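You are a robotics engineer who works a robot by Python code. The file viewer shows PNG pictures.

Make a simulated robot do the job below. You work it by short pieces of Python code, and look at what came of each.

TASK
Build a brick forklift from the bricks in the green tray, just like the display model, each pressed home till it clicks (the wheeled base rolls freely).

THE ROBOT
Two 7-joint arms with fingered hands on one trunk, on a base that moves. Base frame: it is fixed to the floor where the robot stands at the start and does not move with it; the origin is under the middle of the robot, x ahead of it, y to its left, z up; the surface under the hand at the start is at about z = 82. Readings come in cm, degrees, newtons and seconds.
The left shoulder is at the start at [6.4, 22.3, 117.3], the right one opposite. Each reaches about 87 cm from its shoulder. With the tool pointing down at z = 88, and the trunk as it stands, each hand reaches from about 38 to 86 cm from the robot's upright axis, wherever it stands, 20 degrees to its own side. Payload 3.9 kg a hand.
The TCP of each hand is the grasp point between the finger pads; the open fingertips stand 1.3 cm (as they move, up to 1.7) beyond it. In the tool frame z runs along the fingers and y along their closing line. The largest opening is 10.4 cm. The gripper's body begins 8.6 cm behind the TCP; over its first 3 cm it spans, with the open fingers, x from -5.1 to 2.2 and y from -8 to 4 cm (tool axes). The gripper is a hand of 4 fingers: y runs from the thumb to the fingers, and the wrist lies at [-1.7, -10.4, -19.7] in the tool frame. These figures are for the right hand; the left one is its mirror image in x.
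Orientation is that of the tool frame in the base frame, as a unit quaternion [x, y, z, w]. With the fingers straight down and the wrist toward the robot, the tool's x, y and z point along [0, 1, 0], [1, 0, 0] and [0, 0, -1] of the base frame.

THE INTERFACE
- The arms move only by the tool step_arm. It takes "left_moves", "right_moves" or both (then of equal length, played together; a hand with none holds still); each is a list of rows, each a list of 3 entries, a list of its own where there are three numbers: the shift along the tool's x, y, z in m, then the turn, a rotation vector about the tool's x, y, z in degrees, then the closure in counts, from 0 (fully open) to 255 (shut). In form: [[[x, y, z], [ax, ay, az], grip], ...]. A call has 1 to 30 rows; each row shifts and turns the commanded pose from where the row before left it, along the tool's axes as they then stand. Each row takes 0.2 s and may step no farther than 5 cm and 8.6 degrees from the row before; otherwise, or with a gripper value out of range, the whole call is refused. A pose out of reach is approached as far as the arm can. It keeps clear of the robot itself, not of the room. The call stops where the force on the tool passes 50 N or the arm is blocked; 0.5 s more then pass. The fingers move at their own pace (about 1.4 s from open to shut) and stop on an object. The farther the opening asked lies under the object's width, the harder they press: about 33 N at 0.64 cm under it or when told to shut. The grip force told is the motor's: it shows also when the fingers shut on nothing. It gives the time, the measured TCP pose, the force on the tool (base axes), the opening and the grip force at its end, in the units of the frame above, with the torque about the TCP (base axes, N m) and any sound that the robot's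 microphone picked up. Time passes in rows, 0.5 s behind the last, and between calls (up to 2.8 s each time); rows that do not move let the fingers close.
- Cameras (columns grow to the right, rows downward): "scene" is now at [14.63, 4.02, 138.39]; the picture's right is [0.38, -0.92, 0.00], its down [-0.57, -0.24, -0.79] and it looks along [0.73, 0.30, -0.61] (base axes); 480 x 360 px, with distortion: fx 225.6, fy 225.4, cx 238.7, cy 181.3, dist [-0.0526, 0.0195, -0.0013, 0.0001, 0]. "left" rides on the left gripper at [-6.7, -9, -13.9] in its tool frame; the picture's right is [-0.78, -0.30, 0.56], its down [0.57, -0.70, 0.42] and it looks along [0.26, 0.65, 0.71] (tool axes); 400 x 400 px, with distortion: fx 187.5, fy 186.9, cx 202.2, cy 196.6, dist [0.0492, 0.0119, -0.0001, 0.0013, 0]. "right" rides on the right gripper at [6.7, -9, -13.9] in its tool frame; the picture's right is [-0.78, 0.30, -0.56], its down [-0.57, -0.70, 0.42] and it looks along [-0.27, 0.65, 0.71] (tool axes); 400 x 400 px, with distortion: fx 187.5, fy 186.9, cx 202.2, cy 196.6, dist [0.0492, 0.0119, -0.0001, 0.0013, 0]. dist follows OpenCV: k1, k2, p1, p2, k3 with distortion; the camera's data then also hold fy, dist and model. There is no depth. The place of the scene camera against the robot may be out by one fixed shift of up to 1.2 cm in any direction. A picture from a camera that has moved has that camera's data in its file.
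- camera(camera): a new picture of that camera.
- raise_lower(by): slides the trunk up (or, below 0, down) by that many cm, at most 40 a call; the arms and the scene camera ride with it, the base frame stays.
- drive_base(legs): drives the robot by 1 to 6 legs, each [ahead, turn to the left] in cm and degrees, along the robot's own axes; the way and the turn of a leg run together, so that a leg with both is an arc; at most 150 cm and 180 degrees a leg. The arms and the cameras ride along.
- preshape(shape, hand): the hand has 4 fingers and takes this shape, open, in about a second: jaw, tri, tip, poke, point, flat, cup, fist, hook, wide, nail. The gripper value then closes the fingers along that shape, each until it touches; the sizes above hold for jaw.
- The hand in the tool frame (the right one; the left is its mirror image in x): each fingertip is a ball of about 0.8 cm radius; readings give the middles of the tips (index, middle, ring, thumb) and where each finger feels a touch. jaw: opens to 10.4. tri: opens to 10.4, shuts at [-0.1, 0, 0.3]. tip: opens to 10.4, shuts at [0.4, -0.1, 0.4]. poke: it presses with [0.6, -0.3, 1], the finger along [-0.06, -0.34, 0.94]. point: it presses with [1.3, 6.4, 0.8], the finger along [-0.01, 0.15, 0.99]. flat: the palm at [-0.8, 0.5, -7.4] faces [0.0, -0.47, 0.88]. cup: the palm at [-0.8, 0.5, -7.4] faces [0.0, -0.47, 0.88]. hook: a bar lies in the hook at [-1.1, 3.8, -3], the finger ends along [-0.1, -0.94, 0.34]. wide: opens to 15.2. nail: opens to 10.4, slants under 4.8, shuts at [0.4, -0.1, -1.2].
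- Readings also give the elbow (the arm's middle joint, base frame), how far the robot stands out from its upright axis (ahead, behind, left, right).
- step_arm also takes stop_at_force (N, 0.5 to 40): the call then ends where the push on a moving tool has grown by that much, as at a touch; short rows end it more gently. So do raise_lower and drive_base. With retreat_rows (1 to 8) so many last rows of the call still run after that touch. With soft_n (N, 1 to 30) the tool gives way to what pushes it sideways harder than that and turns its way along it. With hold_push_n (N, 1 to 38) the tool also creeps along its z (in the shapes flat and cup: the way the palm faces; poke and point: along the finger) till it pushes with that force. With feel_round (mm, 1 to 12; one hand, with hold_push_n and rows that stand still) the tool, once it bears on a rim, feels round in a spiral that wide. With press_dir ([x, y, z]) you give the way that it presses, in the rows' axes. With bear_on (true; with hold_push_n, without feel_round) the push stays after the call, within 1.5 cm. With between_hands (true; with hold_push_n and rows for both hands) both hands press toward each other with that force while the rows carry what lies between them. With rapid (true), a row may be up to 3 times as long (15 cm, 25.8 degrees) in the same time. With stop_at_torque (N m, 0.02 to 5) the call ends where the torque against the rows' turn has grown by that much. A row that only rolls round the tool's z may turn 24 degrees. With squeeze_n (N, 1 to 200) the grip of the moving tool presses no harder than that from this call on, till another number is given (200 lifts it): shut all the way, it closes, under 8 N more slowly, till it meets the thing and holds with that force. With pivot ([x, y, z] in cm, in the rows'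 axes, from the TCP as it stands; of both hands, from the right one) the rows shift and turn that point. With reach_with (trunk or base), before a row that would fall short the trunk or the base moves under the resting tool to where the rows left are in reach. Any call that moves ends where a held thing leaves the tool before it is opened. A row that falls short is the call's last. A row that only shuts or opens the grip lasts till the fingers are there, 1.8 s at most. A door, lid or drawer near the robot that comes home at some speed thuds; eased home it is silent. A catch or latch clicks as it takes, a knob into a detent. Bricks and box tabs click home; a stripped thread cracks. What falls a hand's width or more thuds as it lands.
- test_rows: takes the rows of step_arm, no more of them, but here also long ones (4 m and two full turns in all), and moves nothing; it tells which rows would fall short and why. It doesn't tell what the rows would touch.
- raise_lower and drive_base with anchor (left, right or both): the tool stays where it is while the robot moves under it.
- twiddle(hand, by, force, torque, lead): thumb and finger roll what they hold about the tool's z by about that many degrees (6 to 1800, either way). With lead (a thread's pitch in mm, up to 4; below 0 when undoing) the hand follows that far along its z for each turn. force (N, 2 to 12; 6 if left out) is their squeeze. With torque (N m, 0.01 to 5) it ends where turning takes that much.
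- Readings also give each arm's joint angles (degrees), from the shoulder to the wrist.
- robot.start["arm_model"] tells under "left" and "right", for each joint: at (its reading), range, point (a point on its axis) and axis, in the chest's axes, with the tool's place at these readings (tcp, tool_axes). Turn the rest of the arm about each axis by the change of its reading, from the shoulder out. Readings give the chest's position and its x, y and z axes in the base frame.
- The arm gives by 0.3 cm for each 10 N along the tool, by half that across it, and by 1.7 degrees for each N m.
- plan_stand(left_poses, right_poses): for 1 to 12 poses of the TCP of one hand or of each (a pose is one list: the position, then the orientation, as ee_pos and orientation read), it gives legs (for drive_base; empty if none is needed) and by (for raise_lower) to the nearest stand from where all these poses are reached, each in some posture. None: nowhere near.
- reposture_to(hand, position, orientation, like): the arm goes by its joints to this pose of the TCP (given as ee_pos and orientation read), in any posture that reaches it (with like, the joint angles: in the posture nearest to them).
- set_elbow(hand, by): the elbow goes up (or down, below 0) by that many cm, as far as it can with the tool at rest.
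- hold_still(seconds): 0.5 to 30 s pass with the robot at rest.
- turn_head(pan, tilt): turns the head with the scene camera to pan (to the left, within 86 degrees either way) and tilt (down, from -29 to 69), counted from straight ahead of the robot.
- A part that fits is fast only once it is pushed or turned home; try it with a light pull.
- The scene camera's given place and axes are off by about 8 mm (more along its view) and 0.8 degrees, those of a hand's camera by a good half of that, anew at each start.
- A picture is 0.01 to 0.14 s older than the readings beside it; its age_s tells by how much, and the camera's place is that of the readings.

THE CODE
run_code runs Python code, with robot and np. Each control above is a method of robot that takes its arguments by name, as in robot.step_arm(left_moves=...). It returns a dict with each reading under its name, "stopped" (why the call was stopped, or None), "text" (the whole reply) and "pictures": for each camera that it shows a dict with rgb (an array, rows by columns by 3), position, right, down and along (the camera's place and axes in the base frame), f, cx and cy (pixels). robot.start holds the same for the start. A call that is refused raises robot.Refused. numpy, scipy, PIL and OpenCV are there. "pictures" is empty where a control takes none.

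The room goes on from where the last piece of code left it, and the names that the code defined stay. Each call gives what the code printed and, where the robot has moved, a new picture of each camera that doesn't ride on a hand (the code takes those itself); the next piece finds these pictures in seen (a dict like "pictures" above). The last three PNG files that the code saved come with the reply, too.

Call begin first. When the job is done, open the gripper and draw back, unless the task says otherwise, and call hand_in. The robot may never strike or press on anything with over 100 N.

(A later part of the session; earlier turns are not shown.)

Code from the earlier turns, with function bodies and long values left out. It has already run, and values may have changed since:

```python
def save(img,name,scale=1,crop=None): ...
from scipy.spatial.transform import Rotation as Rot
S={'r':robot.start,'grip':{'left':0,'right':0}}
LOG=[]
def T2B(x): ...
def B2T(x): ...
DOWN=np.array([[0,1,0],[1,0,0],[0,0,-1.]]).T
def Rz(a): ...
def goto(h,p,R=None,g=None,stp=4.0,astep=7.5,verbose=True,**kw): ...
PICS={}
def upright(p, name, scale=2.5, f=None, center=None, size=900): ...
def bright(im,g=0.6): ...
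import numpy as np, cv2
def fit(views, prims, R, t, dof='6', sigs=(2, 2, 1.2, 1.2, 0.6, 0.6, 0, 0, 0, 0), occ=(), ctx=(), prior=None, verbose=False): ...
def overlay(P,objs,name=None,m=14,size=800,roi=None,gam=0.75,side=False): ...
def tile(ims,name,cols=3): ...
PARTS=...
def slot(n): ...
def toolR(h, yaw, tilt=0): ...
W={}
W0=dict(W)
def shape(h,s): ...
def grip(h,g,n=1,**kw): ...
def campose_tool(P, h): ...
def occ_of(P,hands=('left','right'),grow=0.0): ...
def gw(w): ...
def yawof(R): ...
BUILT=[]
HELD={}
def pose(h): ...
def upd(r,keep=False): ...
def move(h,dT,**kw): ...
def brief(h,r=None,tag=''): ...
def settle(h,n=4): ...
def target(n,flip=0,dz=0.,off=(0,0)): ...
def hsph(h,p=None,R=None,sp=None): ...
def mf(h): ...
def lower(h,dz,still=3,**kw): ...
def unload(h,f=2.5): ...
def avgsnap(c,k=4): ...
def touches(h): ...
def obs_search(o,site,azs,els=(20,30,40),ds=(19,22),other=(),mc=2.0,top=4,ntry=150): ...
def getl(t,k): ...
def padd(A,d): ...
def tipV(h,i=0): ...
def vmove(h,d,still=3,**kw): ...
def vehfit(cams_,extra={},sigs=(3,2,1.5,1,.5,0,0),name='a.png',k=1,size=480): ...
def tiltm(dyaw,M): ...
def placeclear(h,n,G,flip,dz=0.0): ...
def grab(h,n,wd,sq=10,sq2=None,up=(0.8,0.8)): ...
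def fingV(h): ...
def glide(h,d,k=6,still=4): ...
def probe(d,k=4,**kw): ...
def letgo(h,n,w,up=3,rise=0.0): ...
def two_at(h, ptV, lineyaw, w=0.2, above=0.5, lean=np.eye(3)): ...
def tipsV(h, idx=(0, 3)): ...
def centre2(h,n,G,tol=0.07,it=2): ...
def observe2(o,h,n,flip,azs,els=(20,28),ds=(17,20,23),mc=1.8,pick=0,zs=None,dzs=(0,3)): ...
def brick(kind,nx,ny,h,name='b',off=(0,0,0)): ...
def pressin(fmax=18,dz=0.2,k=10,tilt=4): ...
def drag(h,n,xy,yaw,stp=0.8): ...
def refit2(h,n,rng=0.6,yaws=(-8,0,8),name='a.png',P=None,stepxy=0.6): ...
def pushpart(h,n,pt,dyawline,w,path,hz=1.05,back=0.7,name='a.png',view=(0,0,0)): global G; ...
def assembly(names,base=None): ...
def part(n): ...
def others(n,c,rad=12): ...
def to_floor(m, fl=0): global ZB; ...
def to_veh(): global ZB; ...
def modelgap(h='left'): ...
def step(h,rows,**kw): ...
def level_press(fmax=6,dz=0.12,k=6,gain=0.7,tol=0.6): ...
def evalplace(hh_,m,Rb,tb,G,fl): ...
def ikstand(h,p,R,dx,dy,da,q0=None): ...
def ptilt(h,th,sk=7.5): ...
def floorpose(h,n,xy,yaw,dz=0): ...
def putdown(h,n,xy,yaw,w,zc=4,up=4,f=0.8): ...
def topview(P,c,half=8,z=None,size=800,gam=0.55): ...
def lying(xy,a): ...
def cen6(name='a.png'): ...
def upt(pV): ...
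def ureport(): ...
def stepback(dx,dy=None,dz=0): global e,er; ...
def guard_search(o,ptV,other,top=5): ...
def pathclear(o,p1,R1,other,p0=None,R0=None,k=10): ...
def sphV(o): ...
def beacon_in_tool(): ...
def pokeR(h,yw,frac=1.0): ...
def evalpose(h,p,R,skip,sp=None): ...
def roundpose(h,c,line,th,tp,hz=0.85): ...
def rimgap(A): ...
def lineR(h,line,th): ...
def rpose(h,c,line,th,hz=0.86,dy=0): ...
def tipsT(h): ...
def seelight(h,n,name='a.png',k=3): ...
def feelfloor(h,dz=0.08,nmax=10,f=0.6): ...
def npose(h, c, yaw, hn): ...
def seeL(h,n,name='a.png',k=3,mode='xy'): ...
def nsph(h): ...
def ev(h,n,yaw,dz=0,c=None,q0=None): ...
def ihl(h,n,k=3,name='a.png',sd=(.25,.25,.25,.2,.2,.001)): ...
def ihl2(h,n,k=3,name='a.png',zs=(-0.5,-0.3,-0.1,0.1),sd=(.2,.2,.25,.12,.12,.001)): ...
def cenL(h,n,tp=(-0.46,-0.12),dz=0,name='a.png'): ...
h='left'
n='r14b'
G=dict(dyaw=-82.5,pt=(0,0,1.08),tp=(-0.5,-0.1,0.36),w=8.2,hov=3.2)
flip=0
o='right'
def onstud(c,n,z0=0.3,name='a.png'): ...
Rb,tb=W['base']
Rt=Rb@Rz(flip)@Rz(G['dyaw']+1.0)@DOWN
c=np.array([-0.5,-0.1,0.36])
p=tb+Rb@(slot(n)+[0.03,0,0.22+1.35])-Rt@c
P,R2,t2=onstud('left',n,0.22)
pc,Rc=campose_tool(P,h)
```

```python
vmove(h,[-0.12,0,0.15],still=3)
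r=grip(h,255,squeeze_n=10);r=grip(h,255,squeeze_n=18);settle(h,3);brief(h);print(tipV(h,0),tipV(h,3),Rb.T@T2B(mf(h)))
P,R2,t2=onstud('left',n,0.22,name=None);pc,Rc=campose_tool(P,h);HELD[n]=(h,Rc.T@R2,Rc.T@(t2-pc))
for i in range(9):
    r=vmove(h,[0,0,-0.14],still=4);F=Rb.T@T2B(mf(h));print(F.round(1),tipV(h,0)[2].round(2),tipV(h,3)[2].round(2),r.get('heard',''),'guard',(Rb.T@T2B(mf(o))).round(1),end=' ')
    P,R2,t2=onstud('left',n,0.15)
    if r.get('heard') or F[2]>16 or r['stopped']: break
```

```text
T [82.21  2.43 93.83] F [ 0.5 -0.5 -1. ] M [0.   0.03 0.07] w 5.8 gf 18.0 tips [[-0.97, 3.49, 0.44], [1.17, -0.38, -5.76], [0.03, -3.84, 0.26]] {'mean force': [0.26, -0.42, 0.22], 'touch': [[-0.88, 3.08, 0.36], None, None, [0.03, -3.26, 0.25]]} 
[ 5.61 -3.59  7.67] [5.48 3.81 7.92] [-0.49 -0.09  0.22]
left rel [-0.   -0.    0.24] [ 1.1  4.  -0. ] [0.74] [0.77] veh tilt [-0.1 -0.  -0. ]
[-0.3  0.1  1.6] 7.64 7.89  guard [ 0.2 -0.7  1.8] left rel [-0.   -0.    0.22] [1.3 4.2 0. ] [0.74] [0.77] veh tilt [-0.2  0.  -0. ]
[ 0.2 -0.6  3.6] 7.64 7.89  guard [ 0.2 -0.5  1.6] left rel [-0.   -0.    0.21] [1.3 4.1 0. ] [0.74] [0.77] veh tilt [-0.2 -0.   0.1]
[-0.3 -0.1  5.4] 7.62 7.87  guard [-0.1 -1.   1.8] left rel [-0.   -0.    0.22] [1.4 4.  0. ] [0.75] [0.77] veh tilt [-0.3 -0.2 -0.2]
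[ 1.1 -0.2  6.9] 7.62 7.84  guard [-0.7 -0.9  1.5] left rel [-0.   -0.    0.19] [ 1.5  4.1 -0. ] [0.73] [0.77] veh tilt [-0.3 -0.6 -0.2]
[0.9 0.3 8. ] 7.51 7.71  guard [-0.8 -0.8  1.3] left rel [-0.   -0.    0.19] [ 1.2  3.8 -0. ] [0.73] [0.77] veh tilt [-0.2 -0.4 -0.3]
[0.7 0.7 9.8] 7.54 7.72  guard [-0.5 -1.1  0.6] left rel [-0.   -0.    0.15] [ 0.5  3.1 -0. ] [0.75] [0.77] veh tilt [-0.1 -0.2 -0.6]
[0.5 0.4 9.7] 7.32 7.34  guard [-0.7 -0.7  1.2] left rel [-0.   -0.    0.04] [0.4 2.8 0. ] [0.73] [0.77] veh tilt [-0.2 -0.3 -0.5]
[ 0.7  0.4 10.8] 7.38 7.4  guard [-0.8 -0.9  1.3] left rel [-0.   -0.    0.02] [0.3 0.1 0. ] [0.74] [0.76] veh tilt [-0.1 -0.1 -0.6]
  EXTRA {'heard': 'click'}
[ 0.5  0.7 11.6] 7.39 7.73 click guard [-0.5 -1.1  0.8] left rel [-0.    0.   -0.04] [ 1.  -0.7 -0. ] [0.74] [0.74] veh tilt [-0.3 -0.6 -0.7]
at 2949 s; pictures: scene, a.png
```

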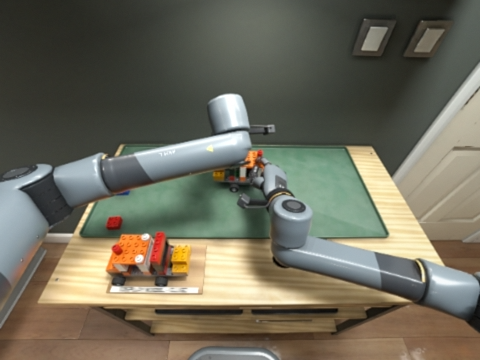

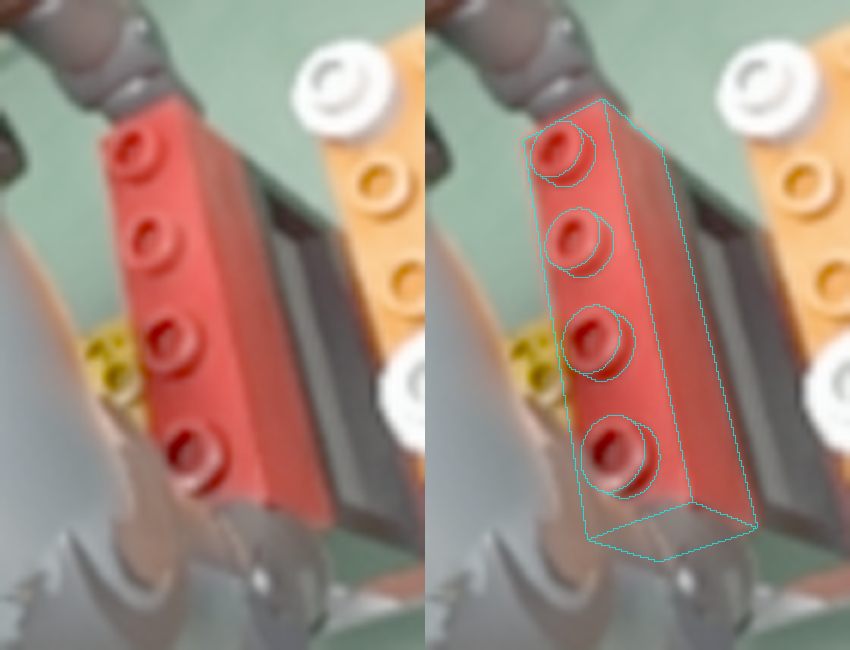

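```python
k0=len(LOG)
lower(h,-0.3,still=4);print(Rb.T@T2B(mf(h)))
lower(h,-0.15,still=4);print(Rb.T@T2B(mf(h)))
r=grip(h,gw(7.6),4,squeeze_n=8);settle(h,3);brief(h);print(tipV(h,0),tipV(h,3))
assert not touches(h)
HELD.pop(n,None);BUILT.append(n);W[n]=(np.eye(3),np.zeros(3))
lower(h,-0.8,still=4);print(touches(h),mf(h))
move(h,[0,0,4],stp=1.0,stop_at_force=3);settle(h,2)
vmove(o,[0,0.03,0.4],still=4);print(touches(o),mf(o));vmove(o,[0,0.1,0.8],still=4);print(touches(o),mf(o))
move(o,[-1.5,-1,3],stp=1.0,stop_at_force=3);settle(o,2)
print([getl(t,'heard') for t in LOG[k0:] if getl(t,'heard')])
vehfit(['left','right'],name='a.png',size=600)
```

```text
[0.35 0.3  8.05]
[-0.24 -0.03  6.45]
 T [82.23  2.28 93.45] F [ 0.  -1.1 -0.2] M [ 0.   -0.02 -0.01] w 7.52 gf 0.0 tips [[-1.08, 4.53, 0.42], [1.15, -0.43, -4.54], [0.05, -4.75, 0.35]] {'mean force': [-0.12, -0.14, -0.16]} 
[ 5.47 -4.66  7.35] [5.24 4.69 7.42]
[] [-0.16  0.32 -0.2 ]
left at T [82.29  2.41 98.01] err 0.24 0.2 F [-0.5, 0.2, -0.2] w 7.52
[] [-0.12  0.01 -0.12]
[] [ 0.02 -0.04  0.23]
right at T [73.43 -5.1  94.5 ] err 0.03 0.0 F [-0.3, 0.6, 0.2] w 0.0
[]
  veh left [82.16 -3.67 85.68] yaw 89.7 [0.75]
  veh right [82.35 -3.6  85.68] yaw 89.5 [0.6]
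at 2963 s; pictures: scene, a.png
```

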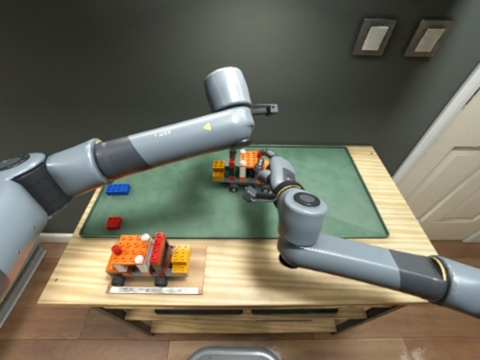

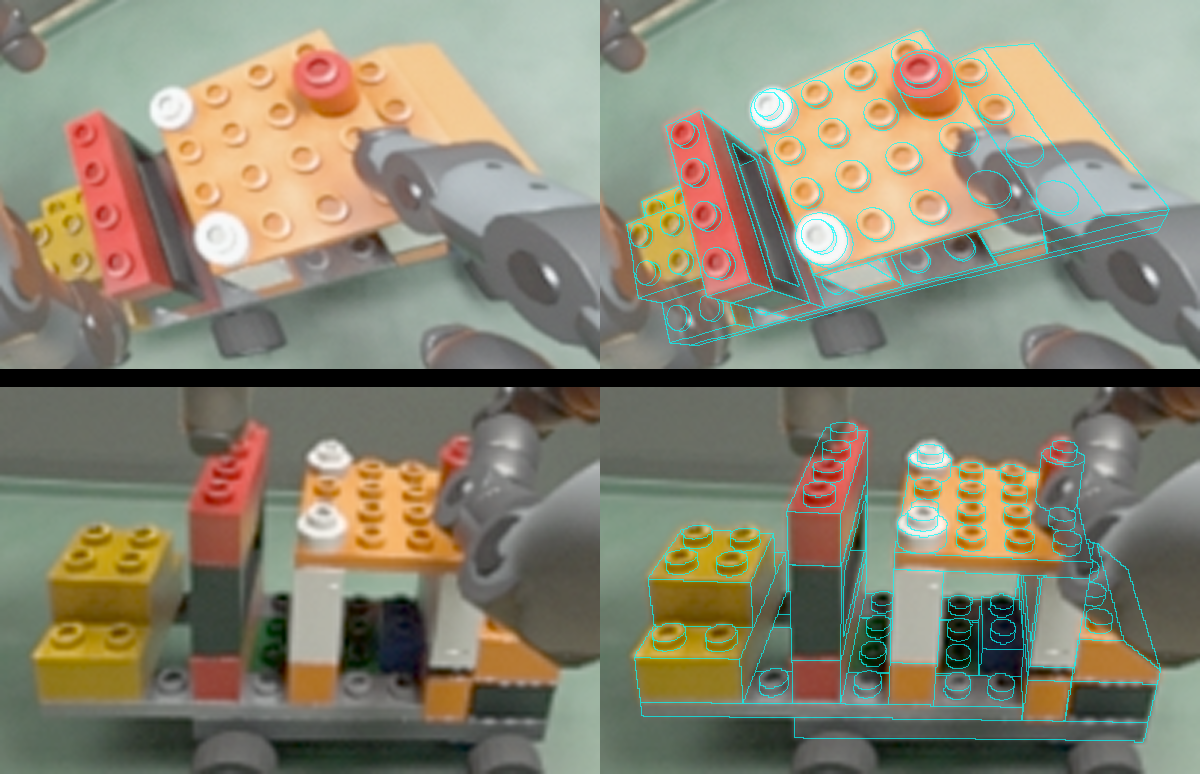

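```python
move(o,[0,-8,3],stp=2,stop_at_force=4);goto(o,T2B([80,-26,101]),toolR(o,30),astep=6)
for i,t in enumerate(LOG):
    s=getl(t,'heard')
    if s: print(i,getl(t,'clock'),s)
print(len(BUILT),BUILT); print(list(PICS.keys())[:80]); print({k:PARTS[k] for k in PARTS})
```

```text
right at T [ 73.38 -13.09  97.52] err 0.06 0.0 F [-0.9, 0.2, 0.0] w 0.0
right at T [ 80.04 -25.99 101.  ] err 0.04 0.1 F [-0.1, -0.4, -1.1] w 0.0
289 404.2 click
408 533.4 click
412 537.1 pop
427 564.8 thud
489 649.6 click
614 787.4 click
893 1120.2 click
987 1240.8 click
1030 1300.2 click
1190 1509.7 click
1218 1549.4 click
1241 1584.5 click
1396 1771.3 click
1483 1874.1 click
1609 2023.0 click
1657 2092.6 click
1710 2169.4 click
1825 2354.9 click, click, click
1884 2441.3 click
1948 2537.9 pop
1949 2538.9 click
1977 2572.5 click
2099 2741.1 click
2169 2833.9 click
2265 2949.2 click
20 ['o14a', 'k14', 'k24', 'slope', 'blue', 'w_a', 'r14a', 'green', 'g_l', 'g_r', 'y24', 'y22', 'o14b', 'w_b', 'kwin', 'roof', 'beacon', 'l_r', 'l_l', 'r14b']
['m_near2', 'm_top', 'm2_top', 'm2_rear', 'm2_rn', 'm2_near', 'm2_near_b', 'm2_near_c', 'm3_front', 'm3_fn', 'm3_top', 'sv_left1', 'sv_right0', 'sv_right1', 'f_tri100', 'fr_tri100', 'f_tri180', 'fr_tri180', 'f_tri215', 'fr_tri215', 'f_tip100', 'fr_tip100', 'f_tip180', 'fr_tip180', 'f_tip215', 'fr_tip215', 'f_nail100', 'fr_nail100', 'f_nail180', 'fr_nail180', 'f_nail215', 'fr_nail215', 'f_tri90', 'fr_tri90', 'f_tri170', 'fr_tri170', 'f_tri210', 'fr_tri210', 'f_tip90', 'fr_tip90', 'f_tip170', 'fr_tip170', 'f_tip210', 'fr_tip210', 'f_nail150', 'fr_nail150', 'f_nail210', 'fr_nail210']
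{'k24': ('box', 2, 4, 3, 0, 0, 0), 'slope': ('slope', 2, 4, 3, 0, 0, 3), 'o14a': ('box', 1, 4, 3, 2, 0, 0), 'k14': ('box', 1, 4, 1, 2, 0, 3), 'w_a': ('win', 1, 4, 6, 2, 0, 4), 'g_r': ('box', 8, 1, 1, 3, 0, 0), 'g_l': ('box', 8, 1, 1, 3, 3, 0), 'blue': ('box', 1, 2, 3, 3, 1, 0), 'green': ('box', 4, 2, 1, 4, 1, 0), 'o14b': ('box', 1, 4, 3, 5, 0, 1), 'w_b': ('win', 1, 4, 6, 5, 0, 4), 'r14a': ('box', 1, 4, 3, 7, 0, 1), 'kwin': ('win', 1, 4, 6, 7, 0, 4), 'r14b': ('box', 1, 4, 3, 7, 0, 10), 'y24': ('box', 2, 4, 3, 9, 0, 1), 'y22': ('box', 2, 2, 3, 9, 1, 4), 'roof': ('box', 4, 4, 1, 2, 0, 10), 'beacon': ('round', 1, 1, 3, 2, 1, 11), 'l_r': ('round', 1, 1, 1, 5, 0, 11), 'l_l': ('round', 1, 1, 1, 5, 3, 11)}
at 2970 s; pictures: scene
```

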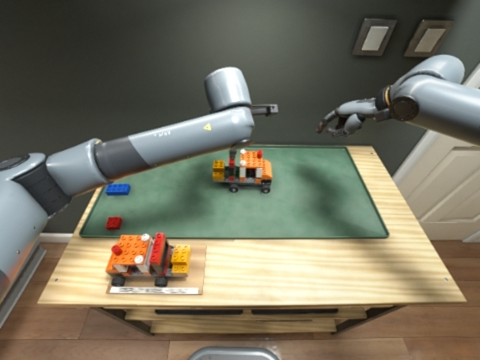

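```python
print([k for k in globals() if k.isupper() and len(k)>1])
ims=[]
for k in ('m2_top','m3_top','m2_rear','m2_rn','m2_near','m3_front','m3_fn','m2_near_b'):
    P=PICS[k];c=T2B([53,19.5,89]);ims.append(bright(upright(P,None,center=c,size=560,f=560*np.linalg.norm(c-P['position'])/22),0.7))
tile(ims[:4],'a.png',2);tile(ims[4:],'b.png',2)
```

```text
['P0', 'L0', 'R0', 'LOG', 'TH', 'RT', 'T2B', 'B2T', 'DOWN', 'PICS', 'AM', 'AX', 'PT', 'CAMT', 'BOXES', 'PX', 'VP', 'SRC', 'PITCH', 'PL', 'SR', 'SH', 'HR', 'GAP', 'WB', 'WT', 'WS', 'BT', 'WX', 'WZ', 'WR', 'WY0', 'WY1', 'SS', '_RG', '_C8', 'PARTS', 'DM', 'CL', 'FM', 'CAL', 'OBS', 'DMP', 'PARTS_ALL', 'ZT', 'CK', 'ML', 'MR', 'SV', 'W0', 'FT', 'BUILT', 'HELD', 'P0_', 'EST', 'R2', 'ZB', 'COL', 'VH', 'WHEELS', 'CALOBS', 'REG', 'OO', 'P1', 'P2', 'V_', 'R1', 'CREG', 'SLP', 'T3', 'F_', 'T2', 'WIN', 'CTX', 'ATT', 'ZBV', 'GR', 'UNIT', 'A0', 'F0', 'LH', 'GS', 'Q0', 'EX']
at 2970 s; pictures: a.png, b.png
```

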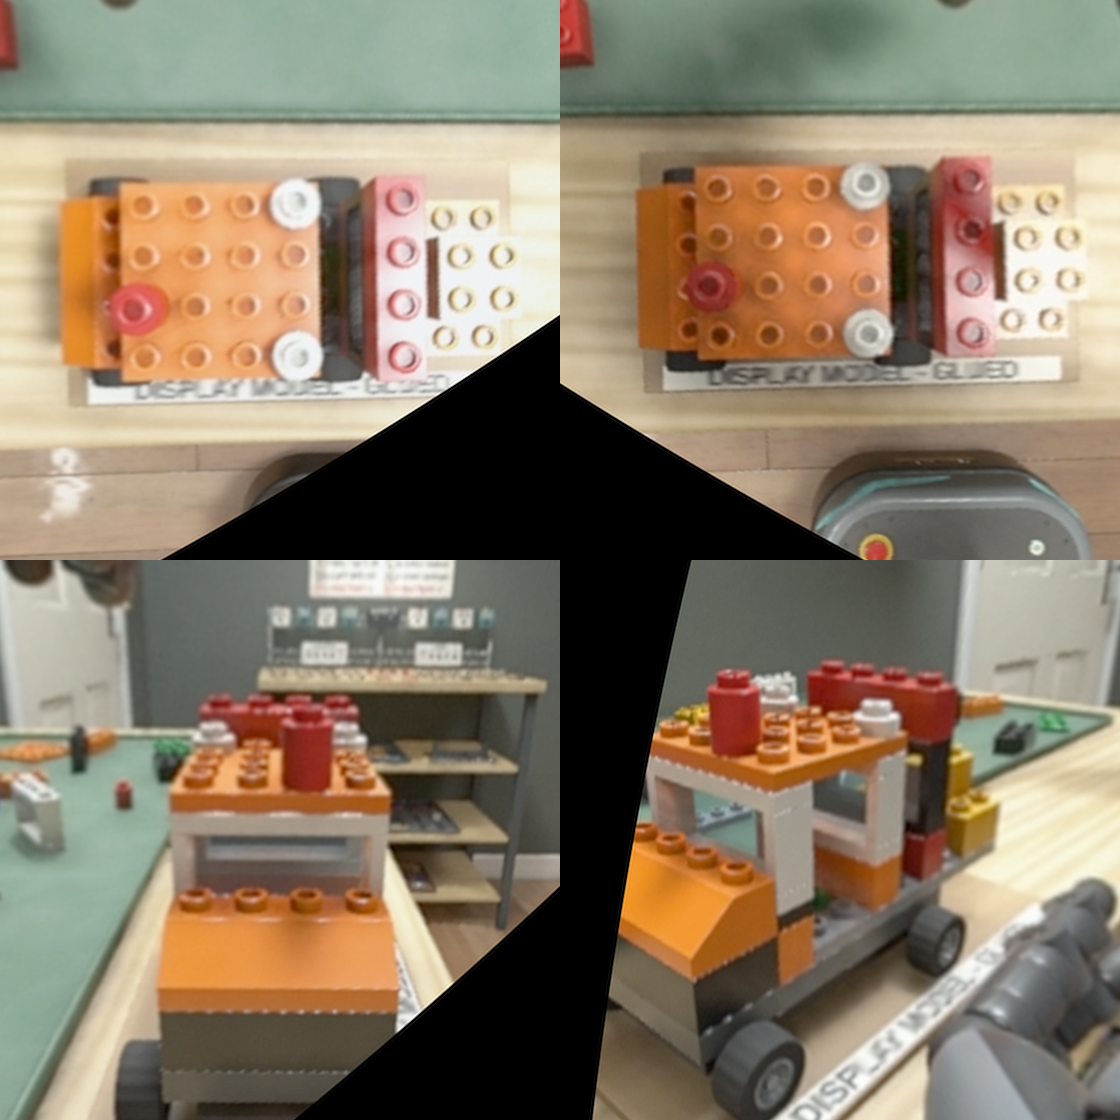

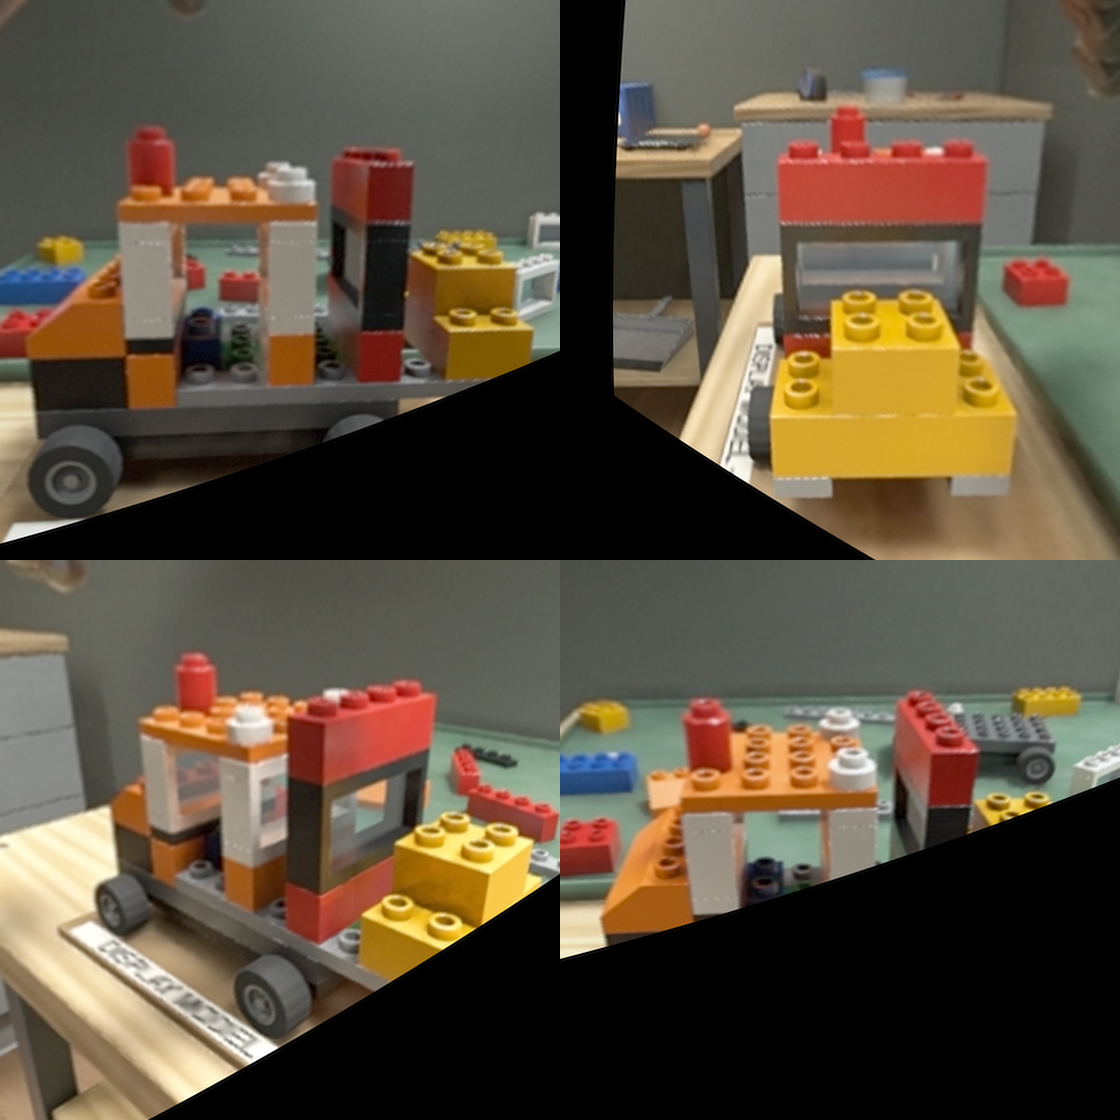

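```python
h='left';move(h,[0,0,4],verbose=False)
def vshot(c,width=22,size=700,z=3.0,x=2.0,gam=0.7):
    P=avgsnap(c,4);Rb,tb=W['base'];cen=tb+Rb@[x,0,z]
    return bright(upright(P,None,center=cen,size=size,f=size*np.linalg.norm(cen-P['position'])/width),gam)
goto(h,T2B([88,6,103]),toolR(h,-10));settle(h,2);top=vshot(h)
goto(h,T2B([82,28,102]),toolR(h,-40));shape(h,'fist');shape('right','fist')
Rb,tb=W['base'];site=tb+Rb@[2,0,3]
OL=obs_search('left',site,(95,110,125),(15,22),ds=(22,25),other=[hsph('right')],mc=2.5,top=3,ntry=250)
OR=obs_search('right',site,(-175,-165,-150),(10,16),ds=(19,22),other=[hsph('left')],mc=2.5,top=3,ntry=250)
save(top,'a.png')
```

```text
left at T [ 88.01   6.01 102.99] err 0.01 0.1 F [0.1, 0.4, -0.7] w 7.52
left at T [ 81.94  28.02 101.94] err 0.09 0.2 F [0.0, -0.2, 0.1] w 7.52
[90.  11.  89.3] (110, 22, 22, 0.5, -0.45) hand 9.0 obj 3.3 [ 41.  47. -42.  91.  77. -33. -29.] 53
[88.5 11.6 86.6] (110, 22, 22, 0.5, -0.45) hand 9.0 obj 2.6 [ 40.  46. -40.  88.  79. -39. -20.] 56
[90.7 10.  92.2] (110, 22, 22, 0.5, -0.45) hand 9.0 obj 4.2 [ 42.  50. -44.  94.  76. -27. -39.] 50
[ 80.7 -13.9  93.8] (-165, 16, 19, 0.5, -0.45) hand 9.0 obj 2.7 [ 36.  52. -66. 115. -27. -72.  57.] 29
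[ 81.1 -16.   92.4] (-150, 16, 22, 0.5, -0.45) hand 9.0 obj 3.8 [ 26.  61. -55. 117. -23. -47.  62.] 27
[ 79.4 -15.9  85.4] (-150, 10, 22, 0.5, -0.45) hand 9.0 obj 2.6 [ 10.  51. -43. 111. -25. -35.  80.] 33
at 2978 s; pictures: scene, a.png
```

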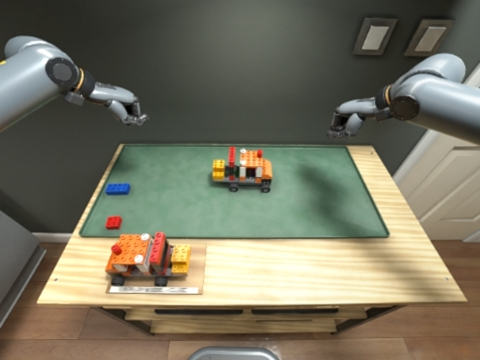

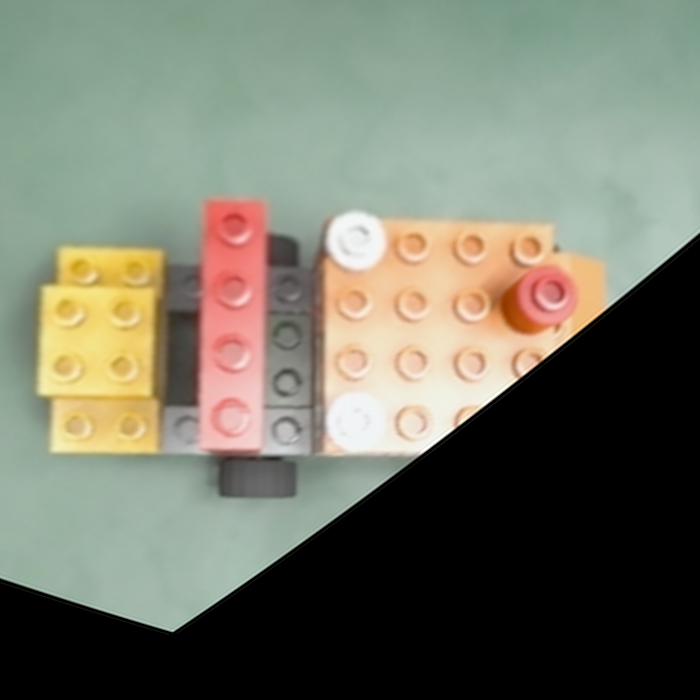

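```python
def obs_safe(o,c,s):
    p,R=c[1],c[2];pm=np.r_[(p+T2B([0,8*s,0]))[:2],101];oo='left' if o=='right' else 'right';oth=hsph(oo)
    a,b=pathclear(o,pm,R,oth),pathclear(o,p,R,oth,pm,R);print(a,b);assert min(a.min(),b.min())>2.5
    goto(o,pm,R,verbose=False,stop_at_force=5);goto(o,p,R,stp=2,stop_at_force=3);settle(o,2);return pm
pl=obs_safe('left',OL[2],1);pr=obs_safe('right',OR[1],-1)
tile([vshot('left',18,700),vshot('right',20,700)],'a.png',2)
vehfit(['left','right'],name='b.png',size=620)
```

```text
[36.7 10.7] [29.8  4.2]
left at T [90.7   9.98 92.18] err 0.04 0.0 F [0.8, -0.5, -0.7] w 0.0
[27.8 15.2] [19.6  3.9]
right at T [ 81.22 -16.01  92.41] err 0.08 0.2 F [-0.2, 0.4, 1.1] w 0.0
  veh left [82.08 -3.48 85.68] yaw 90.0 [0.64]
  veh right [81.99 -3.73 85.68] yaw 89.1 [0.65]
at 2996 s; pictures: scene, a.png, b.png
```

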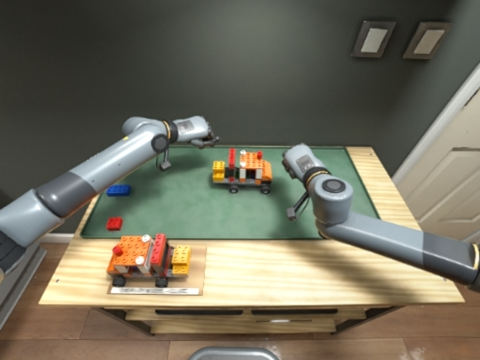

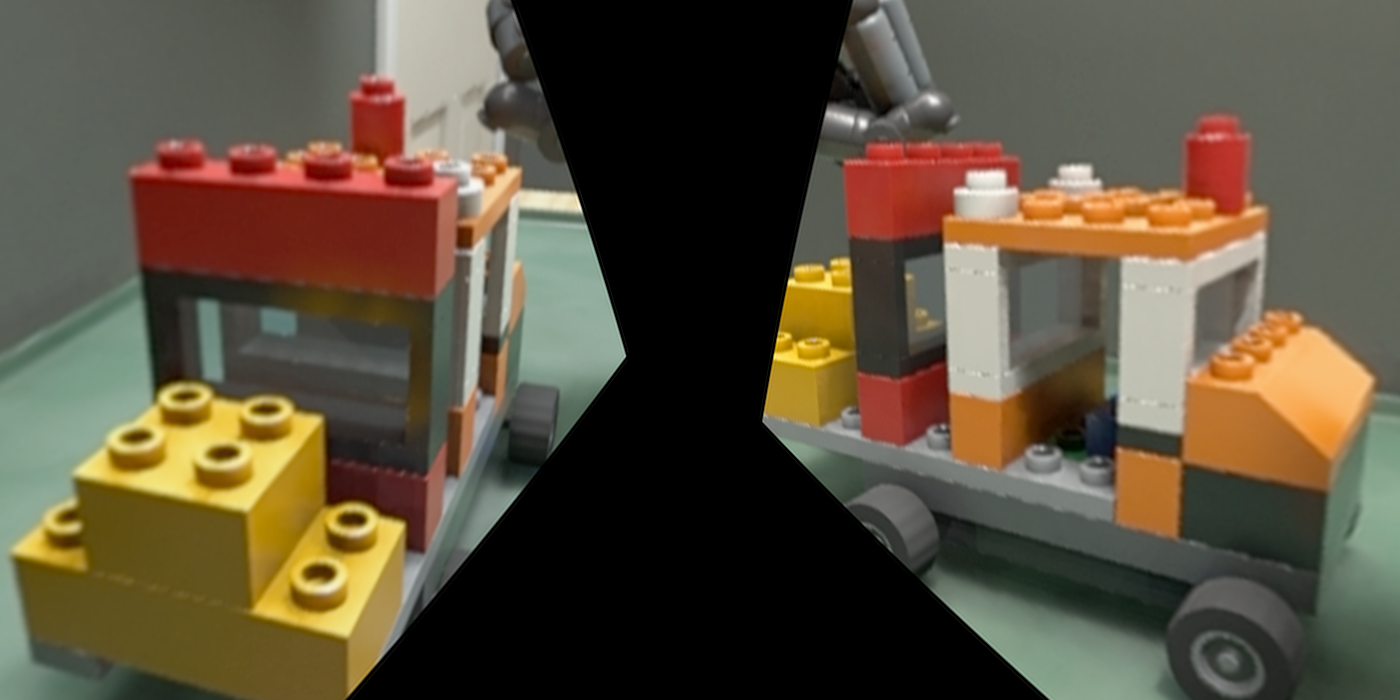

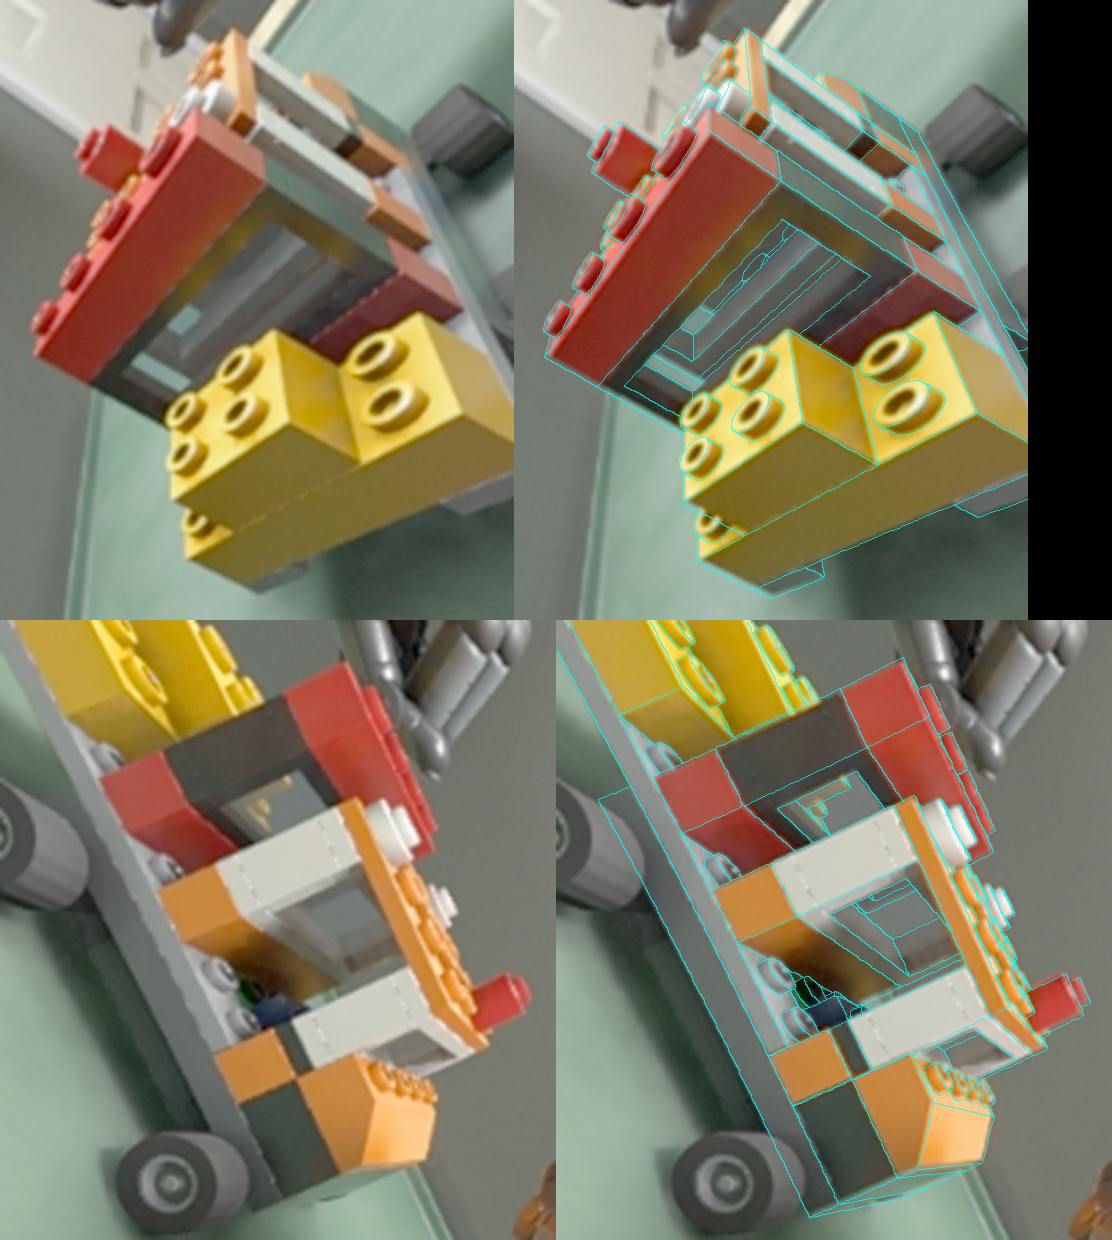

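```python
goto('left',pl,stp=2,stop_at_force=4);goto('right',pr,stp=2,stop_at_force=4)
goto('left',T2B([76,30,104]),toolR('left',-30),astep=6);goto('right',T2B([74,-28,104]),toolR('right',30),astep=6)
for s_ in ('left','right'): shape(s_,'jaw');grip(s_,0,3,squeeze_n=200)
r=upd(robot.hold_still(seconds=3))
P=avgsnap('left',3)
for m in ('blue24','r22'):
    try:
        R2,t2,inf=fit([P],part(m),*W[m],'xyyaw',sigs=(3,2,1.5,1,.5,0,0),occ=occ_of(P));print(m,B2T(t2),'start',B2T(W0[m][1]) if m in W0 else None,round(yawof(R2)),inf['sc'])
    except Exception as ex: print(m,ex)
print([getl(t,'heard') for t in LOG[2266:] if getl(t,'heard')],r['left_gripper_width'],r['right_gripper_width'])
P=avgsnap('scene',3);c=T2B([72,5,86]);save(bright(upright(P,None,center=c,size=900,f=900*np.linalg.norm(c-P['position'])/85),0.9),'a.png')
```

```text
left at T [ 90.64  18.   100.98] err 0.06 0.0 F [-0.3, 1.1, 0.1] w 0.0
right at T [ 81.1  -24.06 101.01] err 0.06 0.1 F [0.4, -0.4, -0.5] w 0.0
left at T [ 76.03  30.06 103.97] err 0.07 0.2 F [0.1, -0.9, 0.6] w 0.0
right at T [ 73.99 -28.01 103.99] err 0.02 0.2 F [0.7, -0.6, 0.1] w 0.0
blue24 [76.85 37.06 82.5 ] start [76.82 37.01 82.5 ] 4 [0.79]
r22 [64.92 33.8  82.5 ] start [64.87 33.86 82.5 ] 6 [0.77]
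[] 10.38 10.27
at 3018 s; pictures: scene, a.png
```

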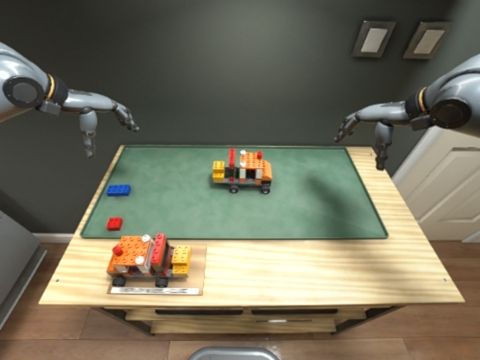

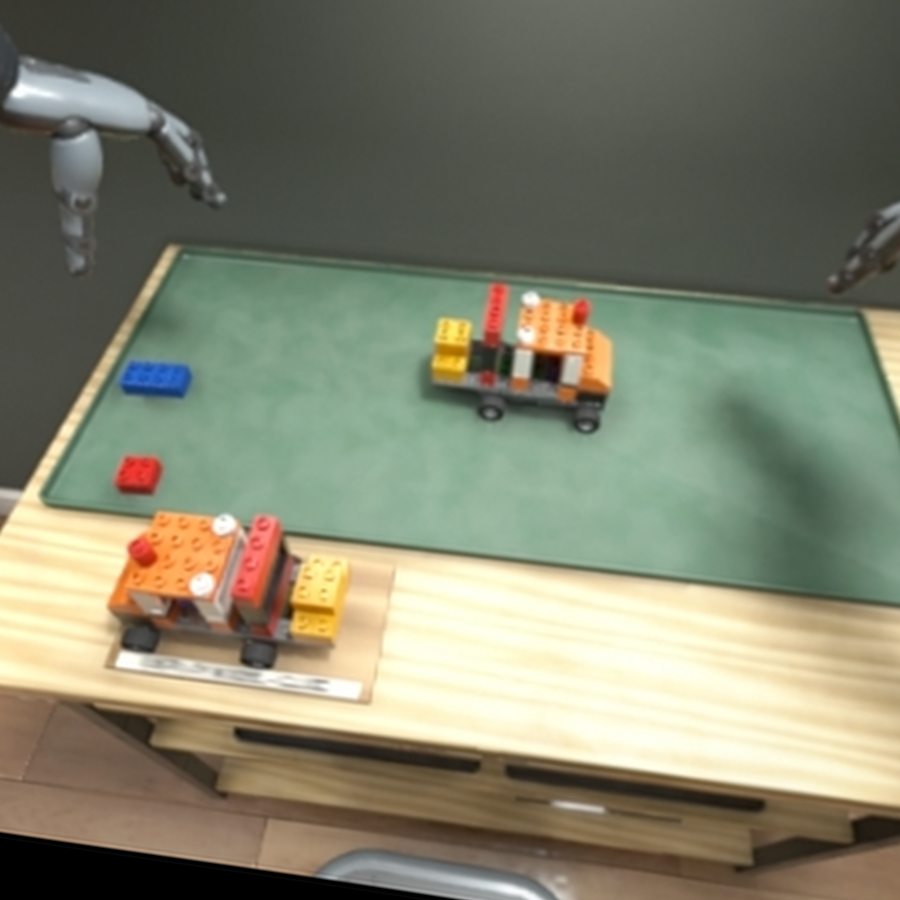

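Request:
hand_in()

```text
Handed in.
```

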